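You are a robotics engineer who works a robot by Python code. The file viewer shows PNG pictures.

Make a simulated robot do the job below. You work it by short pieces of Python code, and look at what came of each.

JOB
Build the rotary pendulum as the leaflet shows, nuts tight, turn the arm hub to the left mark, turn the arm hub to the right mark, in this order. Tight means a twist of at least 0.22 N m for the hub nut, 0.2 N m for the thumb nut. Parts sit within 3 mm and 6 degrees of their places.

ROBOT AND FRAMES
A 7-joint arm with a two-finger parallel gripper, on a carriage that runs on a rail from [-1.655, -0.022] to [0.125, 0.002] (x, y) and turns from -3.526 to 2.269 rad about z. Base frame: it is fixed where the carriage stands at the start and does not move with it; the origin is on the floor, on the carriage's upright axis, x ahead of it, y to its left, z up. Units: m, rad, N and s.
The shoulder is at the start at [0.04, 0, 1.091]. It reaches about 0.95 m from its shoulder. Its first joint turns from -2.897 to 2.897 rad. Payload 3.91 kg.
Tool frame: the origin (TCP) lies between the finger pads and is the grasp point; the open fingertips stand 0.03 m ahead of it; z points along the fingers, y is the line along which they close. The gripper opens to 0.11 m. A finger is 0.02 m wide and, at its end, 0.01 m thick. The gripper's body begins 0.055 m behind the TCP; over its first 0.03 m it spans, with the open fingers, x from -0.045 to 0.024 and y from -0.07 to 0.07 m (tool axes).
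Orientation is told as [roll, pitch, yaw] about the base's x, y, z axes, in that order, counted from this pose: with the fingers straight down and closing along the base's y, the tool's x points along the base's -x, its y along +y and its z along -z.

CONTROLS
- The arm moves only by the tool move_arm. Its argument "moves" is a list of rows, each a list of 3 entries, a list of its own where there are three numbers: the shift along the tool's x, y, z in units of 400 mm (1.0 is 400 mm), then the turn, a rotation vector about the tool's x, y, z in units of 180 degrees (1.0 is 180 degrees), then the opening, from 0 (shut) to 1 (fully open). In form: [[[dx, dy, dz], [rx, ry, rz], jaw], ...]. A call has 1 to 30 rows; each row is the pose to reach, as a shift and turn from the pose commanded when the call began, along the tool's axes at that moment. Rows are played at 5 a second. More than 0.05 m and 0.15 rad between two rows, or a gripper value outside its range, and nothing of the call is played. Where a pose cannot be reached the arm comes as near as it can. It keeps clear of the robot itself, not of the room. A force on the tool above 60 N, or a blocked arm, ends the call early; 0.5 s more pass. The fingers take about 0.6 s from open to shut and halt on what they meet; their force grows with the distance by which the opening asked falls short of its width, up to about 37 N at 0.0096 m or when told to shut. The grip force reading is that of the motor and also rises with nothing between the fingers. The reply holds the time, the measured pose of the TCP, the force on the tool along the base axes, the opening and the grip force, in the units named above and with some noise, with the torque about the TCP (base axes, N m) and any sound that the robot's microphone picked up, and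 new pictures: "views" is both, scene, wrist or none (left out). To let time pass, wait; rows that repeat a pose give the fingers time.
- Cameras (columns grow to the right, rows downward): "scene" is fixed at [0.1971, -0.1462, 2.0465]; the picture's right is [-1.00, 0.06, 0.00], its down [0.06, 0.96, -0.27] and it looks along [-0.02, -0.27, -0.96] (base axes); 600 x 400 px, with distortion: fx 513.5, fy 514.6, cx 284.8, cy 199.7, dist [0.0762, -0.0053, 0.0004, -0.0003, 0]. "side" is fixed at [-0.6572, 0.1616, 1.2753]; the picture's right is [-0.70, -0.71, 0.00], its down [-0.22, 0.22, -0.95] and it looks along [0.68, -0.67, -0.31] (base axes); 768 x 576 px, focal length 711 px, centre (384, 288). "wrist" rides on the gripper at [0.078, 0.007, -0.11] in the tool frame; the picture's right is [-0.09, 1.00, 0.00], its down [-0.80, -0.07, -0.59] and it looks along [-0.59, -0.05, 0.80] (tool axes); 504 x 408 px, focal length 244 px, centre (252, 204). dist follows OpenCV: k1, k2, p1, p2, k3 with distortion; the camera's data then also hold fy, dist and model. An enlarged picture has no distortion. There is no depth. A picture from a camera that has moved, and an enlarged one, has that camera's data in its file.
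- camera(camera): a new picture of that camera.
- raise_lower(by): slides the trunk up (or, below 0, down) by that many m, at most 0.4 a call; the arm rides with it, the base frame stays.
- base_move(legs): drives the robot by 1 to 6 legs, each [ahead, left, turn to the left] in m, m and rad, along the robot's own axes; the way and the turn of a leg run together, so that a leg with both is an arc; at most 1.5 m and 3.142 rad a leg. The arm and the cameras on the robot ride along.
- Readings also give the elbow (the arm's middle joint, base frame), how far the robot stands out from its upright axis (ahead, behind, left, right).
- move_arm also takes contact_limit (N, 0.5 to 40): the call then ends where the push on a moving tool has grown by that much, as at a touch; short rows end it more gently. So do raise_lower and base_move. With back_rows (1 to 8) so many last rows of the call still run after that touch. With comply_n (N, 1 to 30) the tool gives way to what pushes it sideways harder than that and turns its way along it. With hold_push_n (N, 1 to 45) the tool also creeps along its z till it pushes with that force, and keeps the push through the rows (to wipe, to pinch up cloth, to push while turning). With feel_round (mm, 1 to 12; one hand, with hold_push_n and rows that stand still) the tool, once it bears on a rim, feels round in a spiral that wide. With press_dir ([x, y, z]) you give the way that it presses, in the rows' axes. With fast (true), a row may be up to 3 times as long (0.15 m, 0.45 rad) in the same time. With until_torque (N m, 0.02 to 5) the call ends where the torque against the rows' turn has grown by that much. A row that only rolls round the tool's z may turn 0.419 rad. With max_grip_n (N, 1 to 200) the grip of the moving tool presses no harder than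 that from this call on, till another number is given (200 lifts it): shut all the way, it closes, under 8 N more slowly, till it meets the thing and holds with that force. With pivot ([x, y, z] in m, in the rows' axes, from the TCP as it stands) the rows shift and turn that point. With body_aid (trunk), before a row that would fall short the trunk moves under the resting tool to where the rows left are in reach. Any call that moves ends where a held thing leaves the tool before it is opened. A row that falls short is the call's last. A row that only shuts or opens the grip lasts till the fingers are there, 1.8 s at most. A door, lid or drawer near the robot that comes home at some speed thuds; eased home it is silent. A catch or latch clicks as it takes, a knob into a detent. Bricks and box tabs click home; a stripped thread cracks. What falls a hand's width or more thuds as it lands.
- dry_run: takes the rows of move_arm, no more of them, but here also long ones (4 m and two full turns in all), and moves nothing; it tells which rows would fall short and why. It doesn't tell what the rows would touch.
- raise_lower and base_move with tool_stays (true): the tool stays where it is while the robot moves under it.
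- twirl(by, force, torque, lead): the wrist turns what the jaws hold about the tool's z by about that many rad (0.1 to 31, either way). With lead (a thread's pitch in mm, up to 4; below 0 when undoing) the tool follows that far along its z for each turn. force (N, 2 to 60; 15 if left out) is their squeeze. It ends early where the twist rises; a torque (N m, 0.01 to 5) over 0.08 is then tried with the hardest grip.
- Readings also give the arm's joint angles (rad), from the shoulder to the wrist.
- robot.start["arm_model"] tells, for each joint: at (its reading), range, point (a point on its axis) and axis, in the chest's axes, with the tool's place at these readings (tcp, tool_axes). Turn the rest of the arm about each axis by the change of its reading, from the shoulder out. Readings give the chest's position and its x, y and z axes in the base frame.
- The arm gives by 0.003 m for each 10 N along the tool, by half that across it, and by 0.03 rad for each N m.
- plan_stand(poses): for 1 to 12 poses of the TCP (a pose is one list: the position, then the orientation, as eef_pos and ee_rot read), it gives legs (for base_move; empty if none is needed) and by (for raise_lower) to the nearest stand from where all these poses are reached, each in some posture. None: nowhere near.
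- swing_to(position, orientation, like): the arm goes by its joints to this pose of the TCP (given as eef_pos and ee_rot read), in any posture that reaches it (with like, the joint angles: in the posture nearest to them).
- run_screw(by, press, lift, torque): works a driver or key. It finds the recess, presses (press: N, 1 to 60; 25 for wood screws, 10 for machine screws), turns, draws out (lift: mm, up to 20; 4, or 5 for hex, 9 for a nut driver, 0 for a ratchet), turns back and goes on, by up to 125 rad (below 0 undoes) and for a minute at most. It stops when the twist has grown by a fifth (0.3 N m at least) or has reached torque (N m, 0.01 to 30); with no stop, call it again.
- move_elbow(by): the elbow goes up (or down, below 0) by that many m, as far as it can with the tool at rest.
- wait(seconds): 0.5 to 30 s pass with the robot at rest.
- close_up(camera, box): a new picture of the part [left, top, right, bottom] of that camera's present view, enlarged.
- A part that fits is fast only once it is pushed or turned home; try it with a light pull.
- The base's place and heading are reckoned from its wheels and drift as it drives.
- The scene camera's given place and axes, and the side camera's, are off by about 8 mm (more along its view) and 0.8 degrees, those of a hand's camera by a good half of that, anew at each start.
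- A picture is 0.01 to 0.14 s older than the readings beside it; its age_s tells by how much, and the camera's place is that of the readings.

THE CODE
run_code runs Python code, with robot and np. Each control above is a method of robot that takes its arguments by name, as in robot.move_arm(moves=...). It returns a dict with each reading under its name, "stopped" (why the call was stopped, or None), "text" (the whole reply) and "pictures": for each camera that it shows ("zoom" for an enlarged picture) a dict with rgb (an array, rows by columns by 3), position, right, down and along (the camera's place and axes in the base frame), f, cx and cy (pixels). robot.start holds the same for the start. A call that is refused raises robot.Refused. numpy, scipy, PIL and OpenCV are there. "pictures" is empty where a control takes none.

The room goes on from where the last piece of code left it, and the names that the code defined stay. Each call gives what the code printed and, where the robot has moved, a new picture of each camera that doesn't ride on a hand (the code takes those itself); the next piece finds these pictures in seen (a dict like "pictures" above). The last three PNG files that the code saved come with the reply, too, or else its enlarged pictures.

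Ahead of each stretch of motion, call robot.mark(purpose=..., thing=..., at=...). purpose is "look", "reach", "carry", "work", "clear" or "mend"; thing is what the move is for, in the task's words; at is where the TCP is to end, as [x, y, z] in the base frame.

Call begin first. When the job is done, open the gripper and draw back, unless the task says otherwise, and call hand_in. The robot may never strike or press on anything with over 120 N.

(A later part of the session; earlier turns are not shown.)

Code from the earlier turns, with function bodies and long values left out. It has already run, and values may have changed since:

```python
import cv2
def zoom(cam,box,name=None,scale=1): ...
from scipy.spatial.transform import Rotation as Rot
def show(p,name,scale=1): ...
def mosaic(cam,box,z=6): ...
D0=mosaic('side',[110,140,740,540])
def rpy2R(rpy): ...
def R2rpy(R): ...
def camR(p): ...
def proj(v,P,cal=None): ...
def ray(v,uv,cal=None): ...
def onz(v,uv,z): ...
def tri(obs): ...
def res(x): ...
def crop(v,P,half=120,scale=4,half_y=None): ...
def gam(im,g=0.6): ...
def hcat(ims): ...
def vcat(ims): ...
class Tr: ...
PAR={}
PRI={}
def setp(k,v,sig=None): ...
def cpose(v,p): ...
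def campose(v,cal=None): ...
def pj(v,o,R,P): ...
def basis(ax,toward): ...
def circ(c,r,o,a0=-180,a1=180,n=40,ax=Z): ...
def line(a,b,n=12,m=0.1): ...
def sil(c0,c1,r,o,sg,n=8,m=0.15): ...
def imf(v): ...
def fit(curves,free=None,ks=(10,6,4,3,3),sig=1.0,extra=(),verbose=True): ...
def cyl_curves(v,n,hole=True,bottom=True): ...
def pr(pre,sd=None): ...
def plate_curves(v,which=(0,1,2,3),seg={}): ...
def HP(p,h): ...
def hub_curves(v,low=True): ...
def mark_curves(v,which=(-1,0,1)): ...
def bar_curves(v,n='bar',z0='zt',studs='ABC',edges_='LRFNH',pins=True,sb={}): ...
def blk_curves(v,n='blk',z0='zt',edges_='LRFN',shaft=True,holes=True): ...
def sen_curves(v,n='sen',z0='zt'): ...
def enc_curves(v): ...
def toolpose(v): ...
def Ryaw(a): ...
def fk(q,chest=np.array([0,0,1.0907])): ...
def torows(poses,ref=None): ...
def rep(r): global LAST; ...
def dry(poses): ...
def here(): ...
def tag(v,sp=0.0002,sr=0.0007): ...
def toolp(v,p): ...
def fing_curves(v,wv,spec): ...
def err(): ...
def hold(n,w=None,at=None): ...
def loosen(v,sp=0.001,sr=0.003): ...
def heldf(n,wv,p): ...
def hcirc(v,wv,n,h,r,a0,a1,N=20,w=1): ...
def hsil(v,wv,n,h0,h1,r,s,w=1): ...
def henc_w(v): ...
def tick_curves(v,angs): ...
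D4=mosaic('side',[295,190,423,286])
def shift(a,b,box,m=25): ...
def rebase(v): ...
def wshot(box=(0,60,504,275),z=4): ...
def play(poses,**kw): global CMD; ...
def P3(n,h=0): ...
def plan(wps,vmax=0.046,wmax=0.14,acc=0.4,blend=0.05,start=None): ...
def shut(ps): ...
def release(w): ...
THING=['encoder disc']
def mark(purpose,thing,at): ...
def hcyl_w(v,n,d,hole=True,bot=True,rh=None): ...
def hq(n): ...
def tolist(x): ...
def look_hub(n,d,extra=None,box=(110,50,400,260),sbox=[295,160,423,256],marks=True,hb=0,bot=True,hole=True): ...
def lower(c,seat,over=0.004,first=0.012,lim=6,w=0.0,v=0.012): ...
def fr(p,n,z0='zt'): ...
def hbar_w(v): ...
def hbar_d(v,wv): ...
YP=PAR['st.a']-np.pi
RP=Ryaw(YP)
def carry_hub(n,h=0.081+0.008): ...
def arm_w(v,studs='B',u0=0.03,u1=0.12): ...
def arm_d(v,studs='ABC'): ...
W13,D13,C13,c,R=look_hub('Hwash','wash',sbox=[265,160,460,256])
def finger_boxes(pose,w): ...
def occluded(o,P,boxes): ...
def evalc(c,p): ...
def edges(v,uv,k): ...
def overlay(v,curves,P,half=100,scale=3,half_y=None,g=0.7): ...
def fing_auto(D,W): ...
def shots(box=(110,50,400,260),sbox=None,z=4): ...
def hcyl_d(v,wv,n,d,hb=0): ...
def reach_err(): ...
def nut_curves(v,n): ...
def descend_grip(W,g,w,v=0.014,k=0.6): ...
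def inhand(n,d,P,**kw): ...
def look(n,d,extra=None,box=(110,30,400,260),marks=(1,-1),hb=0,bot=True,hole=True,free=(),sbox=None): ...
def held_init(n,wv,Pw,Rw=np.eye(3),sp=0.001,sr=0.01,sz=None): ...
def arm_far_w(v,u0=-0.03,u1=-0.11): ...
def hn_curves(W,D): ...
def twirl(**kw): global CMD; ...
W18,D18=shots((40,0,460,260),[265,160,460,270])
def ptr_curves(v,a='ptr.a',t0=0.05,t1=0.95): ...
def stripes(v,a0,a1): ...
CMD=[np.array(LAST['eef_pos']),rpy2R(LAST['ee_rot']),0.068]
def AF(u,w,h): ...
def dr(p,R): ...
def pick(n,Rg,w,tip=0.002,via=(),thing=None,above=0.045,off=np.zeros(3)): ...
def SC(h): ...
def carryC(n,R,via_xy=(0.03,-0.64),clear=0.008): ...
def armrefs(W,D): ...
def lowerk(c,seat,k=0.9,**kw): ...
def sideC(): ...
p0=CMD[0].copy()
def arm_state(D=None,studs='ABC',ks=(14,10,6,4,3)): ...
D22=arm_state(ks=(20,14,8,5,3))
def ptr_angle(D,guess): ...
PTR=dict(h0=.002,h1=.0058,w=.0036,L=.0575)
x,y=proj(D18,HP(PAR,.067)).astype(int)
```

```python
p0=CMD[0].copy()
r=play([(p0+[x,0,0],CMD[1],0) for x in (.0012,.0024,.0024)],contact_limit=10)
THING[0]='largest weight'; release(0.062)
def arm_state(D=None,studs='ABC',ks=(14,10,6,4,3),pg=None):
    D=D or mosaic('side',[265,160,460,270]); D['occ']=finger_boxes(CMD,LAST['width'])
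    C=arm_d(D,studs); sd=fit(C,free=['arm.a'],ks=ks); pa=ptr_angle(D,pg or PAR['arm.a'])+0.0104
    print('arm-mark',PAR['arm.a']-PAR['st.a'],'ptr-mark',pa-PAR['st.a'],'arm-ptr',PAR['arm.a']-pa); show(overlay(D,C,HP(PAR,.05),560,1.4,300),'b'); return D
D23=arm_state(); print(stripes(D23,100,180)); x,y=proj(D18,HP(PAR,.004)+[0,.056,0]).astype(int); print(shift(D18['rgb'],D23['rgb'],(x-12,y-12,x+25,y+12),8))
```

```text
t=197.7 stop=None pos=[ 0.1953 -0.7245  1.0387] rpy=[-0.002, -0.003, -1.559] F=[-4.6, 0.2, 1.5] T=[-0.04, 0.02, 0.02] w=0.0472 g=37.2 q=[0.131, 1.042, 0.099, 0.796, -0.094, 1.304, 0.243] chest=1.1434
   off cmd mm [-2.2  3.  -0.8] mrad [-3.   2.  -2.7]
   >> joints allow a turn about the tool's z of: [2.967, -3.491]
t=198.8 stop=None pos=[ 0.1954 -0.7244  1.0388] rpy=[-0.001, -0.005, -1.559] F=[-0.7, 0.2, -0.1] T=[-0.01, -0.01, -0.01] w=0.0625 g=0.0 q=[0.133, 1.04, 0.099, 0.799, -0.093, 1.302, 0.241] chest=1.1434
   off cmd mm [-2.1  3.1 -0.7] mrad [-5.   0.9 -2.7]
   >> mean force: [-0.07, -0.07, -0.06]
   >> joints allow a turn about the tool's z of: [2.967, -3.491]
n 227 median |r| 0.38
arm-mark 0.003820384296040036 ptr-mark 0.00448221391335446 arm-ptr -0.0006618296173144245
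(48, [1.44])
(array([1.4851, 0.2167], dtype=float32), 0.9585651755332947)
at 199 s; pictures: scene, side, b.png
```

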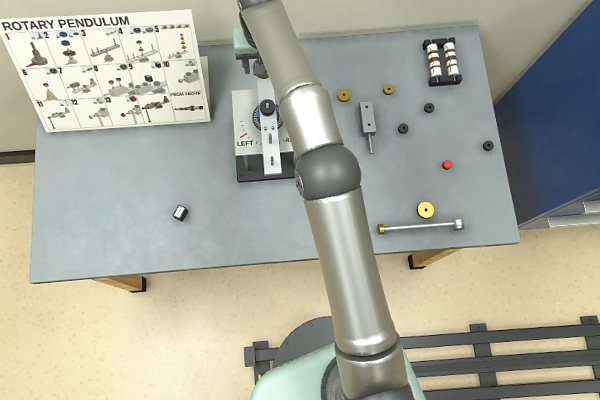

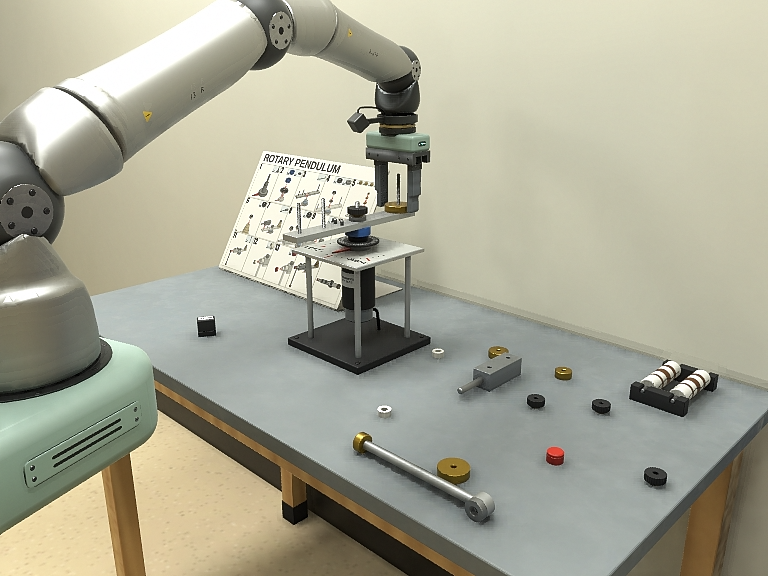

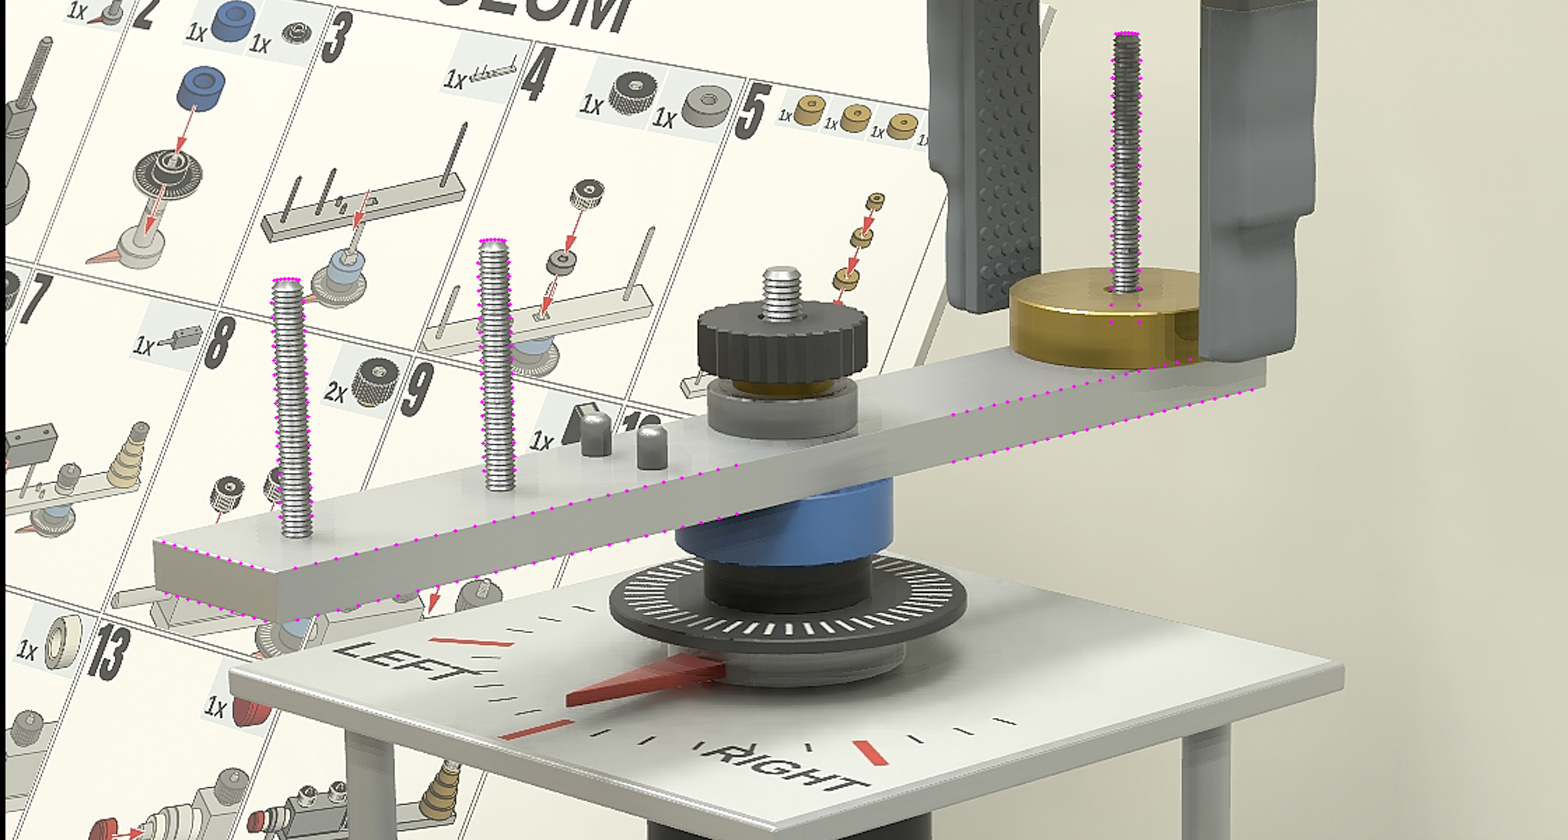

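```python
CMD[0]=CMD[0]+[-0.001,0.002,0]
def leaveC(R,w): return [(np.array([CMD[0][0],CMD[0][1]+0.003,1.118]),CMD[1],w,0.012)]
r=pick('w2',Ryaw(YP-0.15),0.06,thing='second weight',tip=0.0022,via=leaveC(RP,0.062)+[(np.array([-0.02,-0.56,1.10]),Ryaw(YP-0.1),0.06,0.12)],above=0.07)
W24,C24=inhand('Hw2','w2',P3('w2'))
```

```text
t=204.2 stop=None pos=[-0.1816 -0.4295  0.8119] rpy=[-0.005, -0.003, -1.708] F=[0.7, -0.4, -0.7] T=[0.01, 0.0, -0.01] w=0.0398 g=36.9 q=[0.834, 0.888, 0.0, 1.977, -0.009, 0.272, -0.377] chest=1.1434
   off cmd mm [ 4.4  1.9 -1.2] mrad [-2.3  5.4 -1.7]
   >> mean force: [0.13, -0.03, -0.19]
   >> joints allow a turn about the tool's z of: [4.363, -3.665]
n 107 median |r| 0.52
Hw2 {'.t0': (-0.91, 0.22), '.r0': (-1.62, 4.96), '.t1': (0.21, 0.05), '.r1': (0.12, 5.03), '.t2': (30.99, 0.39), '.r2': (0.0, 5.75)}
at 204 s; pictures: scene, side, b.png
```

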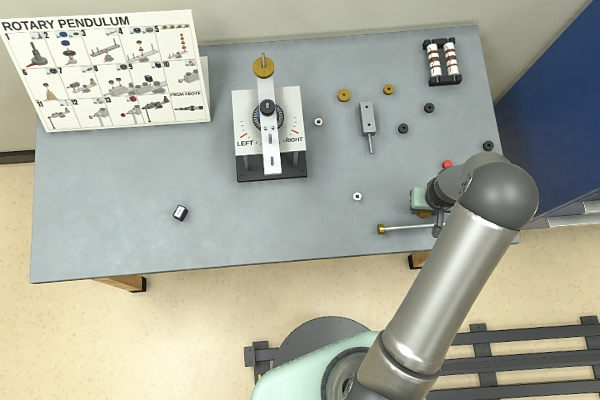

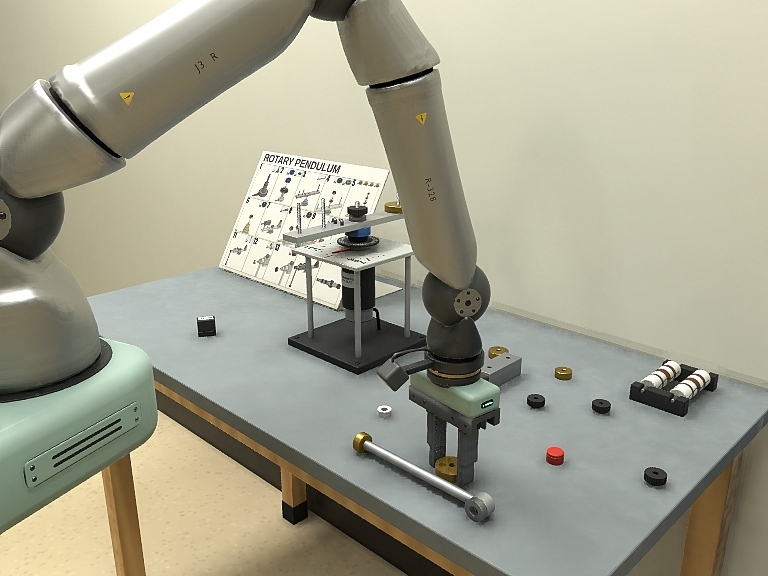

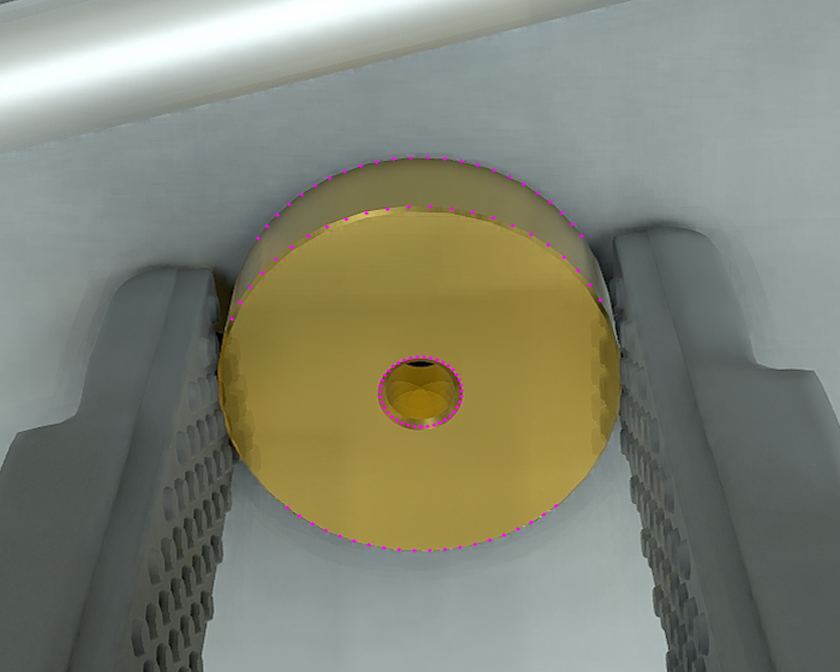

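```python
CMD[0]=CMD[0]+[0.001,0,0]
mark('carry','second weight',SC(0.022)-RP@hq('Hw2'))
r=carryC('Hw2',RP,via_xy=(0.0,-0.60))
def armrefs(W,D):
    cs=arm_d(D,'AB')+bar_curves(D,'arm','arm.z',studs='C',edges_='',pins=False,sb={'C':0.05})
    for s in (1,-1):
        cs.append((W,lambda p,o,s=s:line(fr(p,'arm','arm.z')(-.025,s*p['B.hw'],p['B.t']),fr(p,'arm','arm.z')(-.075,s*p['B.hw'],p['B.t']),20,0)))
    return cs
def look(n,d,extra=None,box=(110,30,400,260),marks=(1,-1),hb=0,bot=True,hole=True,free=(),sbox=None,more=()):
    W,D=shots(box,sbox); loosen(W,0.0015,0.004)
    e=reach_err()+[0.0003,0,0.0006]
    for i in range(3): PAR[f"{W['id']}e{i+3}"]=e[i]; PRI[f"{W['id']}e{i+3}"]=(e[i],0.001)
    C=hcyl_w(W,n,d,bot=bot,hole=hole)+hcyl_d(D,W,n,d,hb)+fing_auto(D,W)+mark_curves(W,marks)+(extra(W,D) if extra else [])
    sd=fit(C+list(more),free=lambda k:k.startswith((W['id'],)+tuple(free)),ks=(10,7))
    sd=fit(C+list(more),free=lambda k:k.startswith((n,W['id'])+tuple(free)),ks=(6,4,3,3)); pr(n,sd); pr(W['id'])
    c,R=heldf(n,W,PAR); print('part at',c,'axis',R[:,2],'tool-cmd',(toolp(W,PAR)[0]-CMD[0])*1e3)
    show(hcat([overlay(W,C,c,520,0.85,470),overlay(D,C,c,160,2.5)]),'a')
    return W,D,C,c,R
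W25,D25,C25,c,R=look('Hw2','w2',extra=armrefs,box=(90,0,420,260),sbox=[330,130,460,250],free=('arm.a',),marks=()); pr('arm.'); print((c-SC(PAR['B.hC']))*1e3)
```

```text
19 every row is in reach
t=208.4 stop=None pos=[ 0.1958 -0.7277  1.1081] rpy=[0.001, 0.005, -1.556] F=[-0.8, -0.8, -1.5] T=[-0.02, 0.02, 0.02] w=0.0398 g=37.0 q=[0.124, 1.026, 0.087, 0.628, -0.073, 1.492, 0.223] chest=1.1432
   off cmd mm [ 0.5 -1.3 -2.3] mrad [ 5.  -0.9  0.3]
   >> joints allow a turn about the tool's z of: [2.967, -3.316]
n 357 median |r| 0.35
n 351 median |r| 0.34
Hw2 {'.t0': (-0.78, 0.18), '.r0': (-3.39, 4.75), '.t1': (0.22, 0.05), '.r1': (-0.5, 4.69), '.t2': (30.68, 0.33), '.r2': (0.0, 5.75)}
V24_ {'e0': 1.26, 'e1': 0.71, 'e2': 1.19, 'e3': 0.15, 'e4': -0.78, 'e5': -1.24}
part at [ 0.1957 -0.7278  1.0784] axis [-0.0027 -0.0008  1.    ] tool-cmd [ 0.165  -0.6526 -1.3323]
arm. {'x': 193.68, 'y': -627.52, 'a': 1590.34, 'z': 996.05}
[ 0.0553 -0.4835  6.9774]
at 208 s; pictures: scene, side, a.png
```

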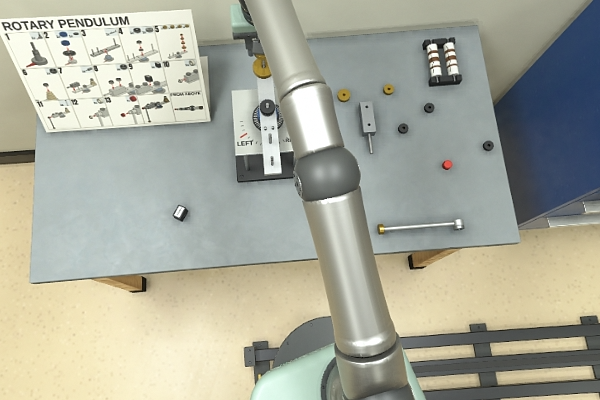

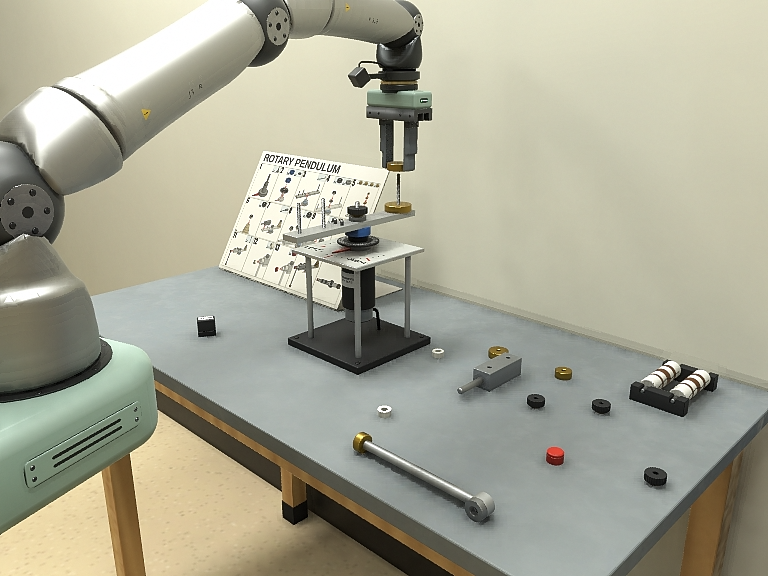

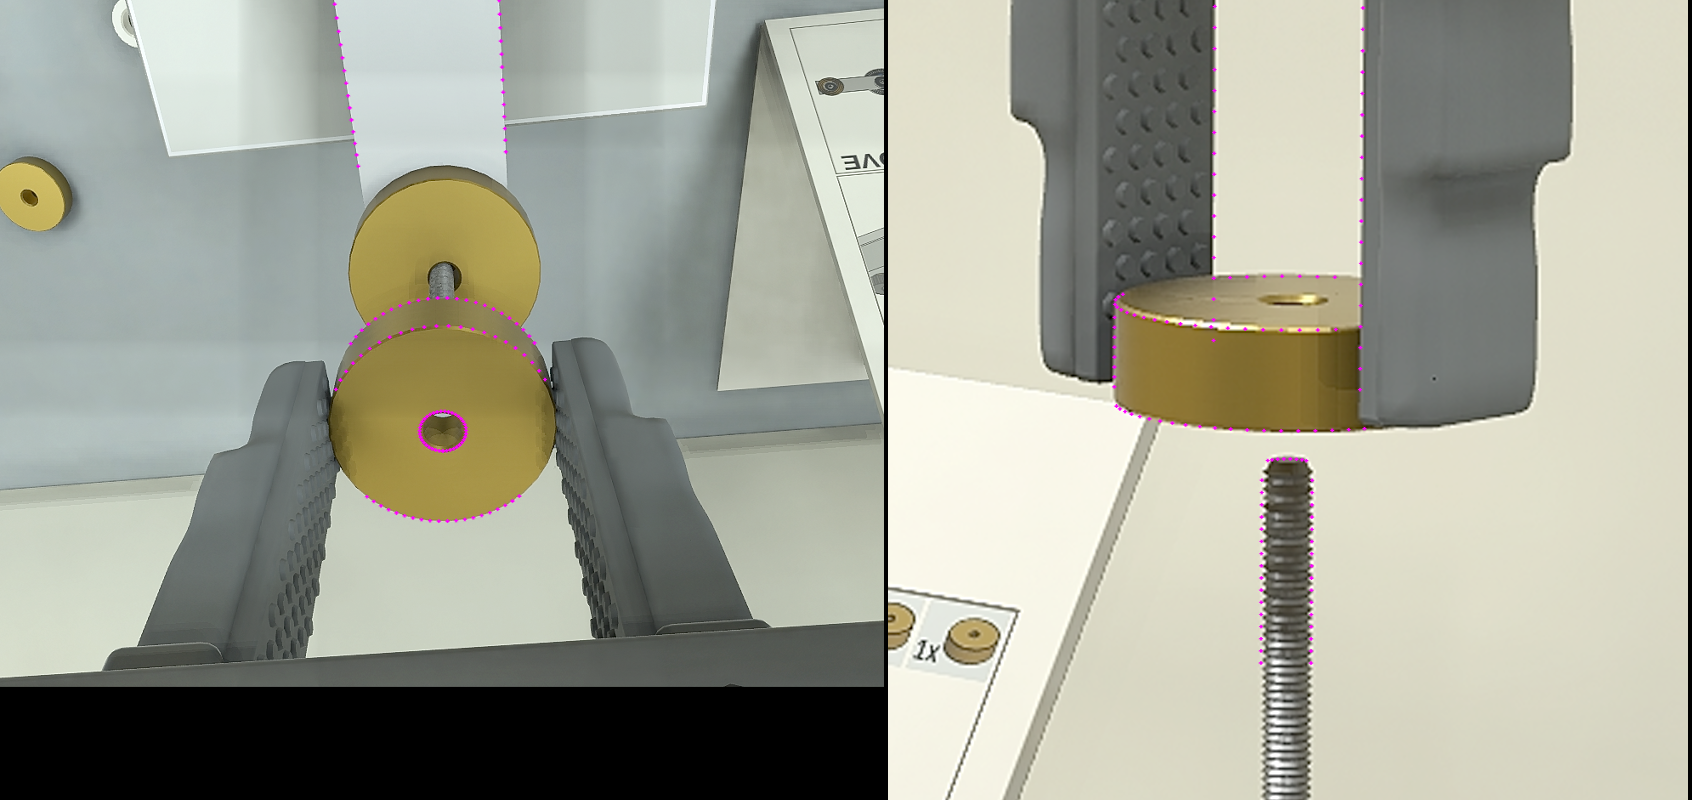

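```python
r=lowerk(c,SC(0.022),k=0.5,first=0.005,lim=7,v=0.008)
sideC()
```

```text
t=211.8 stop=stopped in row 9: the force on the tool changed by as much as was asked; the commanded pose now lies on the row's line, as far along as the tool got pos=[ 0.1958 -0.7261  1.0484] rpy=[-0.003, -0.001, -1.553] F=[-0.3, 0.6, -0.1] T=[0.03, 0.03, 0.03] w=0.0398 g=37.0 q=[0.124, 1.038, 0.082, 0.773, -0.075, 1.332, 0.23] chest=1.1432
   off cmd mm [ 0.5  0.1 -2.4] mrad [-1.   3.   3.3]
   >> joints allow a turn about the tool's z of: [2.967, -3.491]
   >> stopped in row 9: the force on the tool changed by as much as was asked; the commanded pose now lies on the row's line, as far along as the tool got
short of seat by mm 0.69
at 212 s; pictures: scene, side, b.png
```

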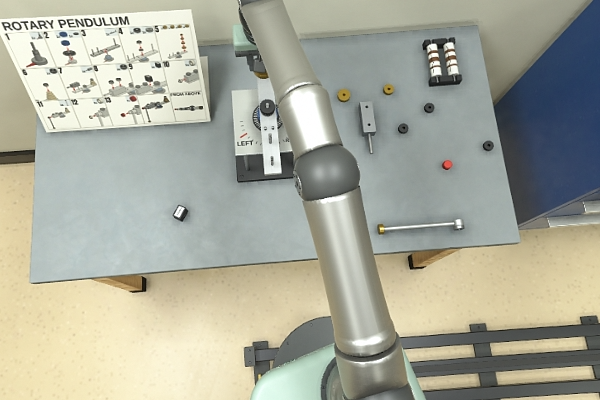

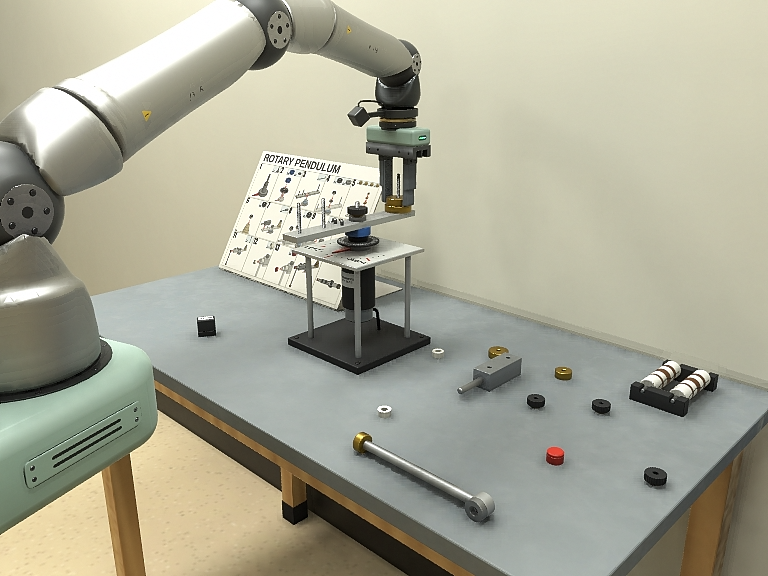

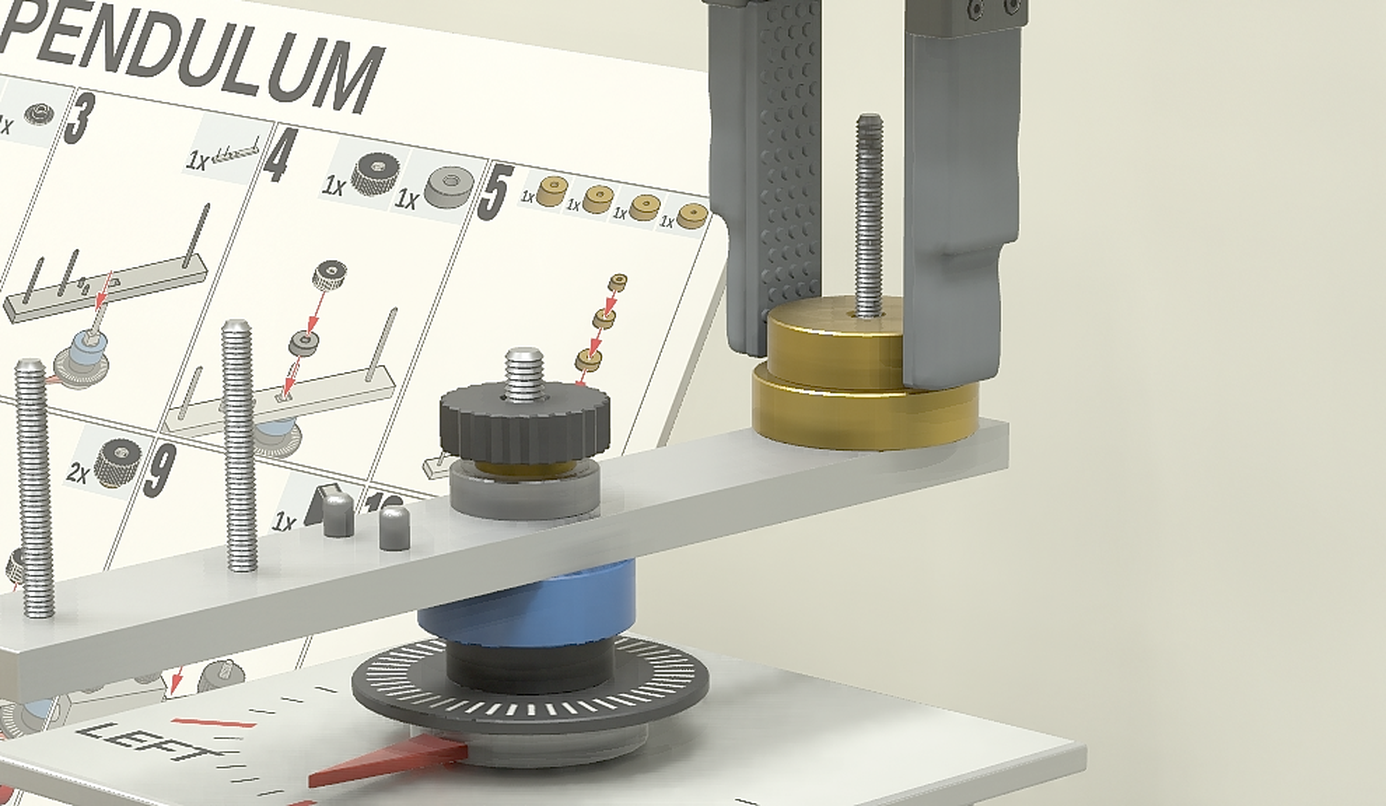

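```python
def Rtilt(yaw,beta): return Ryaw(yaw)@Rot.from_rotvec([0,beta,0]).as_matrix()
def tilt_grasp(P,R,beta,tip=0.002,x0=0.002):
    x0=x0*(-np.sign(beta)); h=tip+(0.01-abs(x0))*abs(np.sin(beta))
    return np.asarray(P)+[0,0,h]-R@np.array([x0,0,0.03])
def pick_t(n,yaw,beta,w,via,thing,tip=0.002,above=0.05,x0=0.002):
    R=Rtilt(yaw,beta); g=tilt_grasp(P3(n),R,beta,tip,x0)
    ps=shut(plan(list(via)+[(g+[0,0,above],R,w,0.025),(g,R,w,0,0.014)]))
    t=robot.dry_run(moves=torows(ps))['text']; print(len(ps),t); assert t=='every row is in reach'
    mark('reach',thing,g); return play(ps)
release(0.054); CMD[0]=CMD[0]+[0,0,-0.001]
B3=-np.radians(13)
r=pick_t('w3',YP,B3,0.05,leaveC(RP,0.054)+[(np.array([0.0,-0.735,1.11]),Rtilt(YP,B3),0.05,0.08)],'third weight')
W26,C26=inhand('Hw3','w3',P3('w3'))
```

```text
t=212.3 stop=None pos=[ 0.1958 -0.7261  1.0483] rpy=[-0.005, 0.001, -1.553] F=[-0.3, 0.8, 0.6] T=[-0.02, 0.02, -0.01] w=0.054 g=0.0 q=[0.124, 1.038, 0.082, 0.773, -0.075, 1.332, 0.23] chest=1.1432
   off cmd mm [ 0.5  0.1 -2.5] mrad [0.9 5.  3.3]
   >> mean force: [0.19, -0.14, 0.35]
   >> joints allow a turn about the tool's z of: [2.967, -3.491]
20 every row is in reach
t=216.8 stop=None pos=[-0.0111 -0.7531  0.8134] rpy=[-0.001, -0.225, -1.555] F=[0.2, 0.1, 0.4] T=[-0.01, -0.01, 0.0] w=0.0326 g=37.1 q=[0.424, 1.272, 0.058, 1.007, -0.049, 0.639, -0.082] chest=1.1432
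   off cmd mm [ 1.4  0.7 -1. ] mrad [1.9 1.  1.1]
   >> mean force: [0.15, 0.17, -0.11]
   >> joints allow a turn about the tool's z of: [3.491, -3.316]
n 98 median |r| 0.54
Hw3 {'.t0': (1.87, 0.28), '.r0': (-0.16, 5.0), '.t1': (0.21, 0.05), '.r1': (-1.59, 5.09), '.t2': (33.58, 0.49), '.r2': (0.04, 5.71)}
at 217 s; pictures: scene, side, b.png
```

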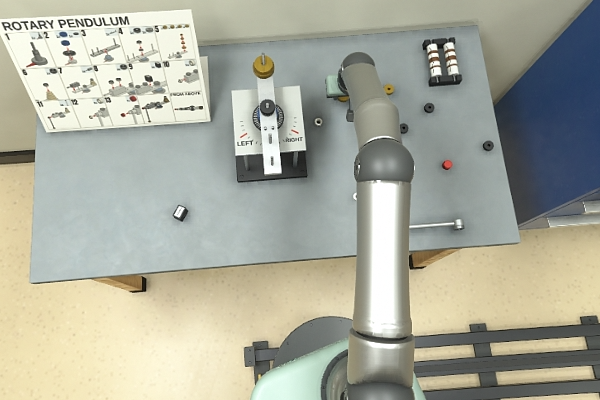

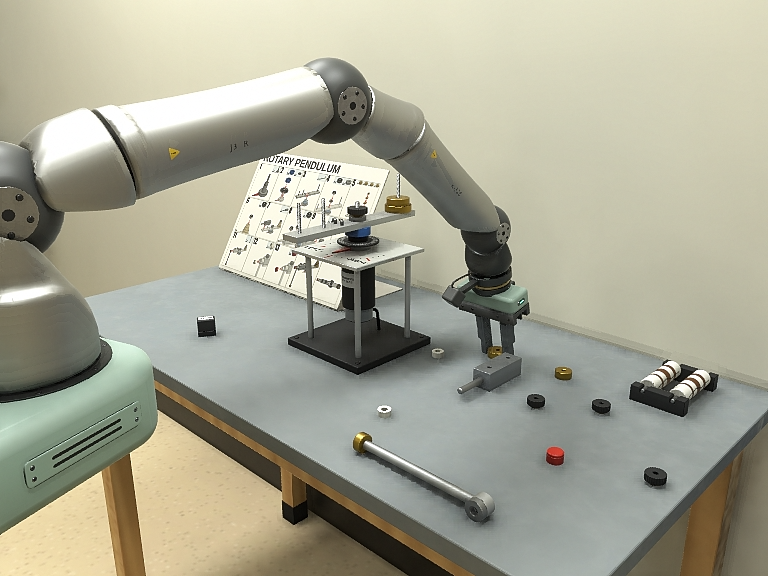

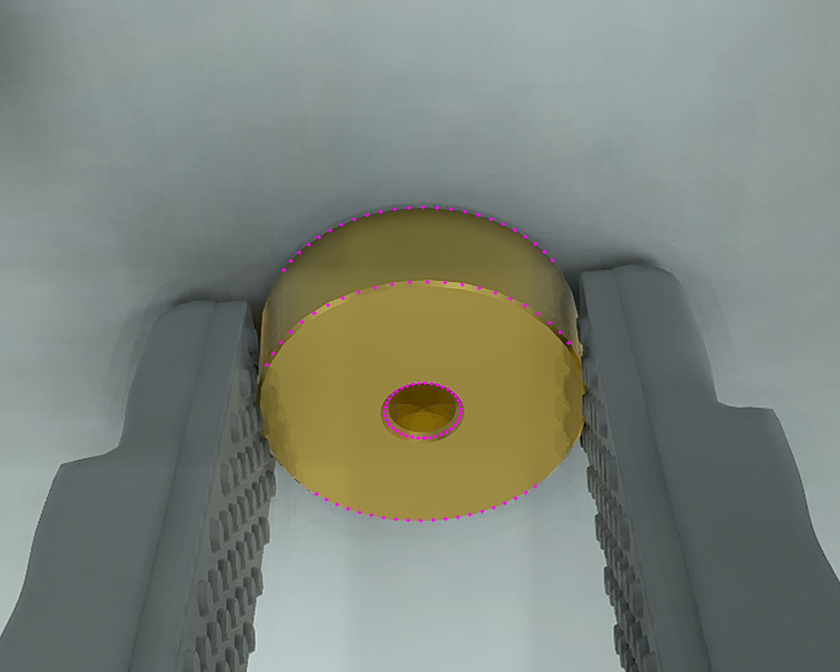

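```python
R3=Rtilt(YP,B3)
mark('carry','third weight',SC(0.034)-R3@hq('Hw3'))
r=carryC('Hw3',R3,via_xy=(0.0,-0.73))
def stackrefs(W,D,below):
    cs=arm_d(D,'AB')+bar_curves(D,'arm','arm.z',studs='C',edges_='',pins=False,sb={'C':0.058})
    for s in (1,-1):
        cs.append((W,lambda p,o,s=s:line(fr(p,'arm','arm.z')(-.04,s*p['B.hw'],p['B.t']),fr(p,'arm','arm.z')(-.075,s*p['B.hw'],p['B.t']),20,0)))
    return cs
W27,D27,C27,c,R=look('Hw3','w3',extra=lambda W,D:stackrefs(W,D,2),box=(90,0,420,260),sbox=[330,130,460,250],free=('arm.a',),marks=()); pr('arm.'); print((c-SC(PAR['B.hC']))*1e3)
```

```text
15 every row is in reach
t=220.3 stop=None pos=[ 0.1953 -0.7205  1.112 ] rpy=[-0.001, -0.225, -1.555] F=[-0.4, 0.2, 0.3] T=[0.0, 0.04, 0.0] w=0.0326 g=37.3 q=[0.115, 0.805, 0.066, 1.058, -0.112, 1.063, 0.264] chest=1.1438
   off cmd mm [-0.   1.1 -0.6] mrad [1.9 1.  1.1]
   >> joints allow a turn about the tool's z of: [3.142, -3.665]
n 355 median |r| 0.39
n 355 median |r| 0.36
Hw3 {'.t0': (2.1, 0.19), '.r0': (-0.43, 4.98), '.t1': (0.22, 0.05), '.r1': (-0.22, 4.89), '.t2': (33.12, 0.36), '.r2': (0.1, 5.71)}
V26_ {'e0': -0.43, 'e1': 0.06, 'e2': 0.23, 'e3': -0.49, 'e4': 0.64, 'e5': 0.31}
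part at [ 0.1952 -0.7264  1.0802] axis [-0.0004  0.0006  1.    ] tool-cmd [-0.4743  0.596   0.3574]
arm. {'x': 193.68, 'y': -627.52, 'a': 1587.02, 'z': 996.05}
[-0.1382  0.9101  8.7581]
at 220 s; pictures: scene, side, a.png
```

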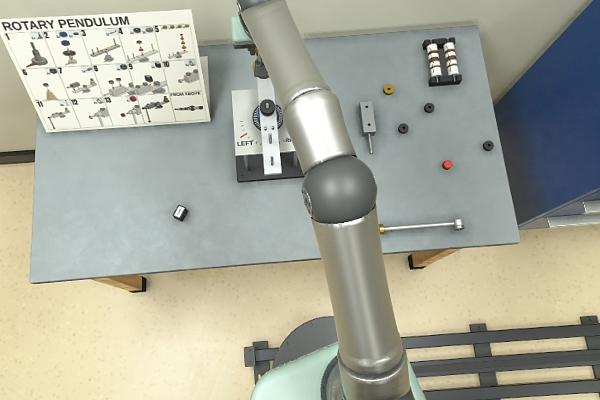

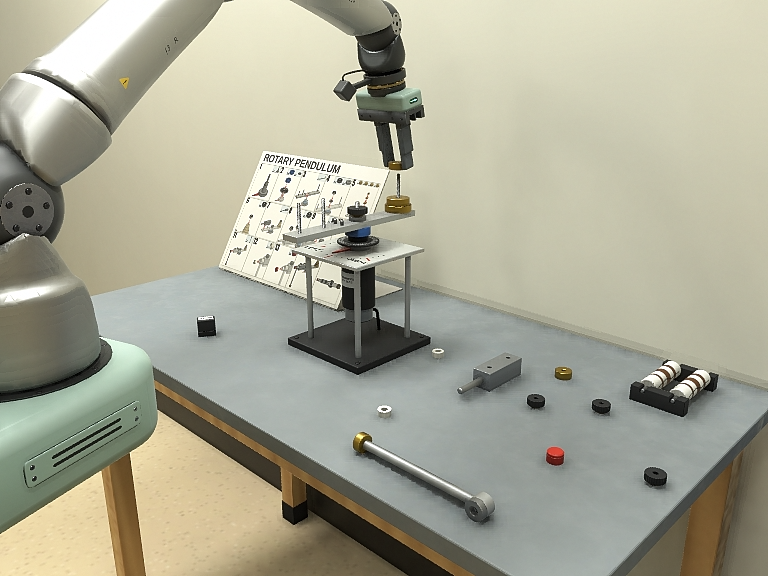

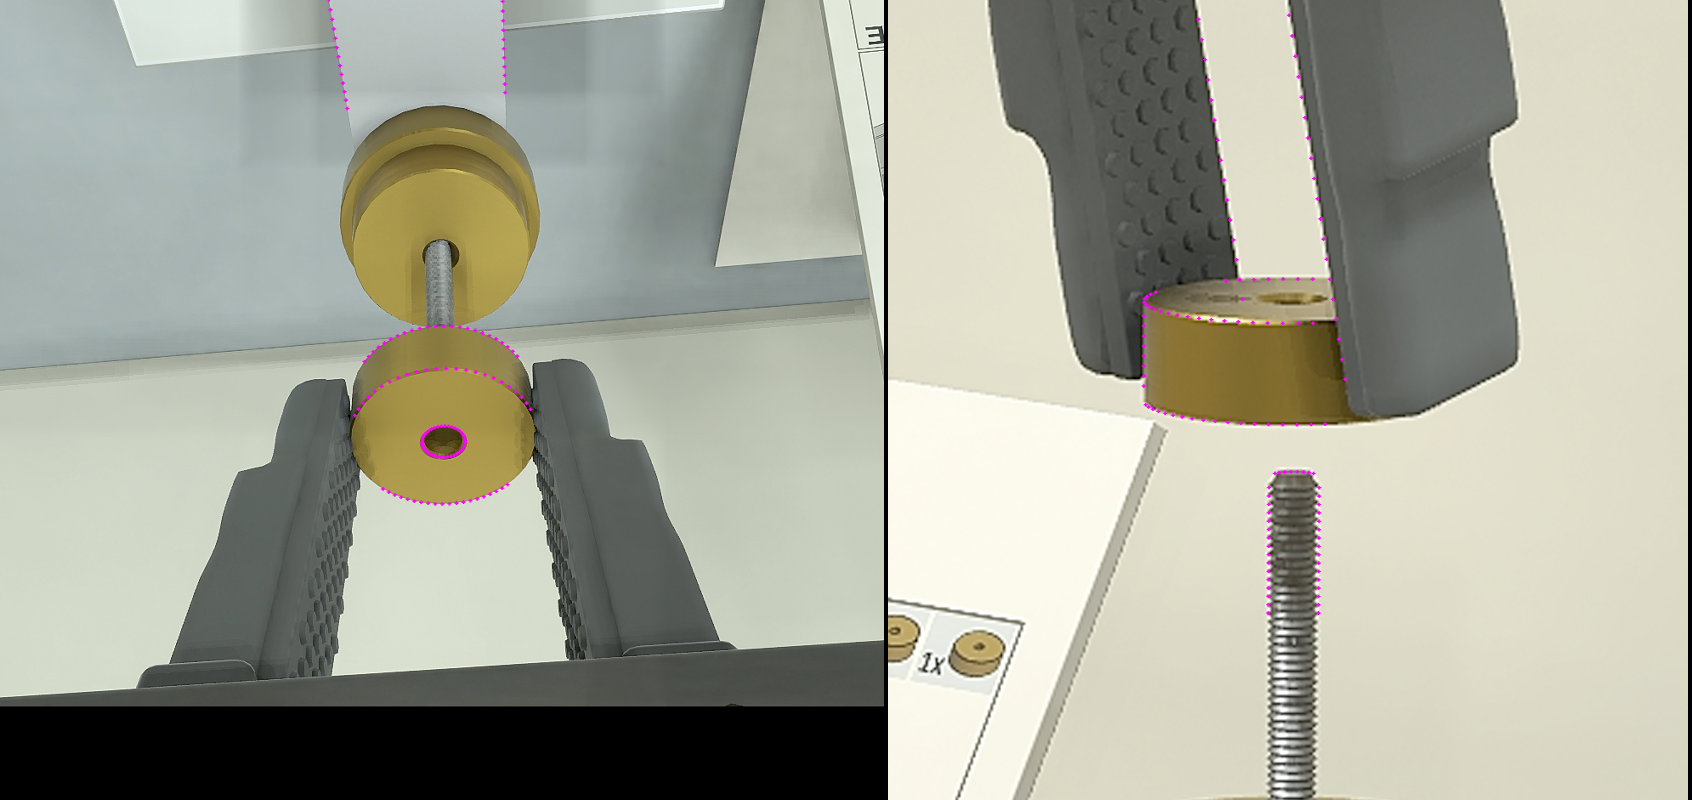

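```python
z0=CMD[0][2]; r=lowerk(c,SC(0.034),k=0.9,first=0.005,lim=7,v=0.008)
short=CMD[0][2]-z0-(SC(0.034)-c)[2]; assert abs(short)<0.0022 and r['stopped']
release(0.046)
B4=-np.radians(16)
r=pick_t('w4',YP-0.15,B4,0.044,leaveC(RP,0.046)+[(np.array([-0.08,-0.73,1.09]),Rtilt(YP-0.15,B4),0.044,0.11)],'smallest weight')
W28,C28=inhand('Hw4','w4',P3('w4'))
```

```text
t=223.2 stop=stopped in row 8: the force on the tool changed by as much as was asked; the commanded pose now lies on the row's line, as far along as the tool got pos=[ 0.1959 -0.7228  1.0618] rpy=[-0.001, -0.225, -1.555] F=[0.1, 0.3, 1.0] T=[0.01, 0.03, 0.0] w=0.0326 g=37.2 q=[0.11, 0.85, 0.059, 1.114, -0.113, 0.96, 0.272] chest=1.1437
   off cmd mm [ 0.4 -0.4 -0.6] mrad [1.9 1.  1.1]
   >> joints allow a turn about the tool's z of: [3.142, -3.665]
   >> stopped in row 8: the force on the tool changed by as much as was asked; the commanded pose now lies on the row's line, as far along as the tool got
short of seat by mm -0.06
t=223.8 stop=None pos=[ 0.1969 -0.7241  1.0621] rpy=[-0.001, -0.225, -1.555] F=[-0.1, -0.2, 0.1] T=[0.01, 0.01, 0.01] w=0.0466 g=0.1 q=[0.11, 0.853, 0.059, 1.107, -0.113, 0.963, 0.274] chest=1.1438
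   off cmd mm [ 1.4 -1.7 -0.3] mrad [1.9 1.  1.1]
   >> mean force: [-0.15, 0.31, 0.3]
   >> joints allow a turn about the tool's z of: [3.142, -3.665]
21 every row is in reach
t=228.3 stop=None pos=[-0.131  -0.7596  0.814 ] rpy=[0.002, -0.275, -1.706] F=[-0.3, -0.7, 0.0] T=[-0.01, 0.04, -0.02] w=0.0255 g=37.1 q=[0.579, 1.328, 0.047, 0.887, -0.014, 0.654, -0.119] chest=1.1438
   off cmd mm [ 1.1  1.6 -0.5] mrad [ 4.  -2.5  0.8]
   >> mean force: [-0.14, -0.33, 0.17]
   >> joints allow a turn about the tool's z of: [3.491, -3.316]
n 105 median |r| 0.73
Hw4 {'.t0': (2.17, 0.31), '.r0': (-0.75, 5.09), '.t1': (0.21, 0.05), '.r1': (-2.02, 5.26), '.t2': (34.51, 0.58), '.r2': (0.21, 5.7)}
at 228 s; pictures: scene, side, b.png
```

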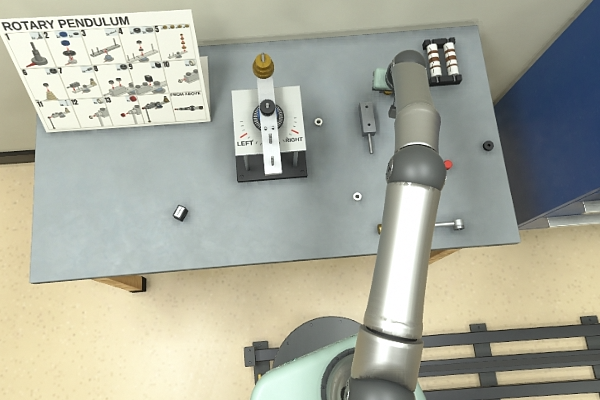

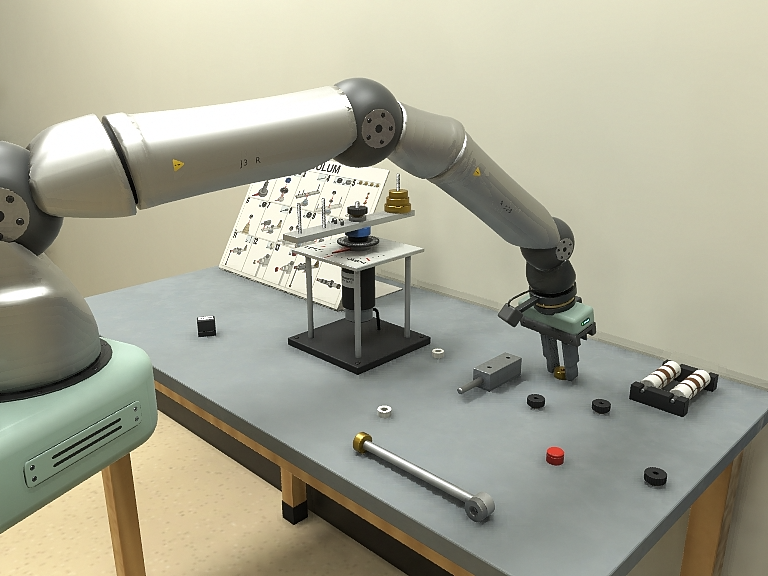

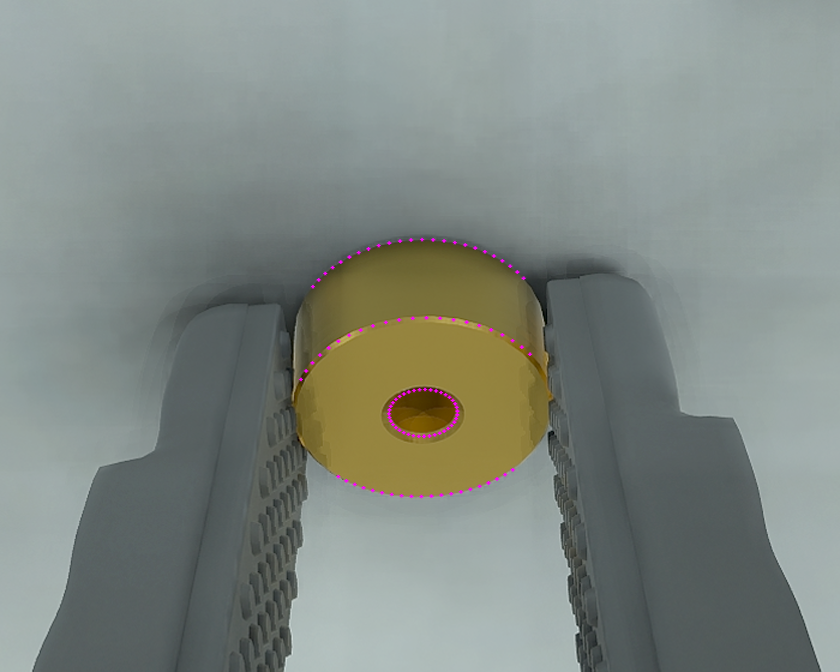

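```python
R4=Rtilt(YP,B4); PAR['w4.rh']=0.0041
mark('carry','smallest weight',SC(0.046)-R4@hq('Hw4'))
r=carryC('Hw4',R4,via_xy=(-0.05,-0.73))
W29,D29,C29,c,R=look('Hw4','w4',extra=lambda W,D:stackrefs(W,D,3),box=(90,0,420,260),sbox=[330,130,460,250],free=('arm.a',),marks=()); pr('arm.'); print((c-SC(PAR['B.hC']))*1e3)
```

```text
17 every row is in reach
t=232.1 stop=None pos=[ 0.1956 -0.7196  1.1114] rpy=[-0.002, -0.274, -1.554] F=[-0.2, 0.7, -0.3] T=[-0.02, 0.0, 0.02] w=0.0255 g=37.3 q=[0.108, 0.771, 0.058, 1.127, -0.124, 0.977, 0.279] chest=1.1429
   off cmd mm [ 0.6  0.3 -1.8] mrad [5.2 2.  1.7]
   >> joints allow a turn about the tool's z of: [3.142, -3.665]
n 355 median |r| 0.45
n 350 median |r| 0.42
Hw4 {'.t0': (2.25, 0.21), '.r0': (-0.94, 5.15), '.t1': (0.22, 0.05), '.r1': (-0.47, 5.17), '.t2': (34.28, 0.38), '.r2': (0.27, 5.7)}
V28_ {'e0': 0.27, 'e1': 0.54, 'e2': 0.16, 'e3': 0.19, 'e4': -0.07, 'e5': -1.11}
part at [ 0.1954 -0.7273  1.0785] axis [-0.0004  0.0002  1.    ] tool-cmd [ 0.1589 -0.0469 -1.1371]
arm. {'x': 193.68, 'y': -627.52, 'a': 1593.11, 'z': 996.05}
[-0.4621  0.0921  7.0664]
at 232 s; pictures: scene, side, a.png
```

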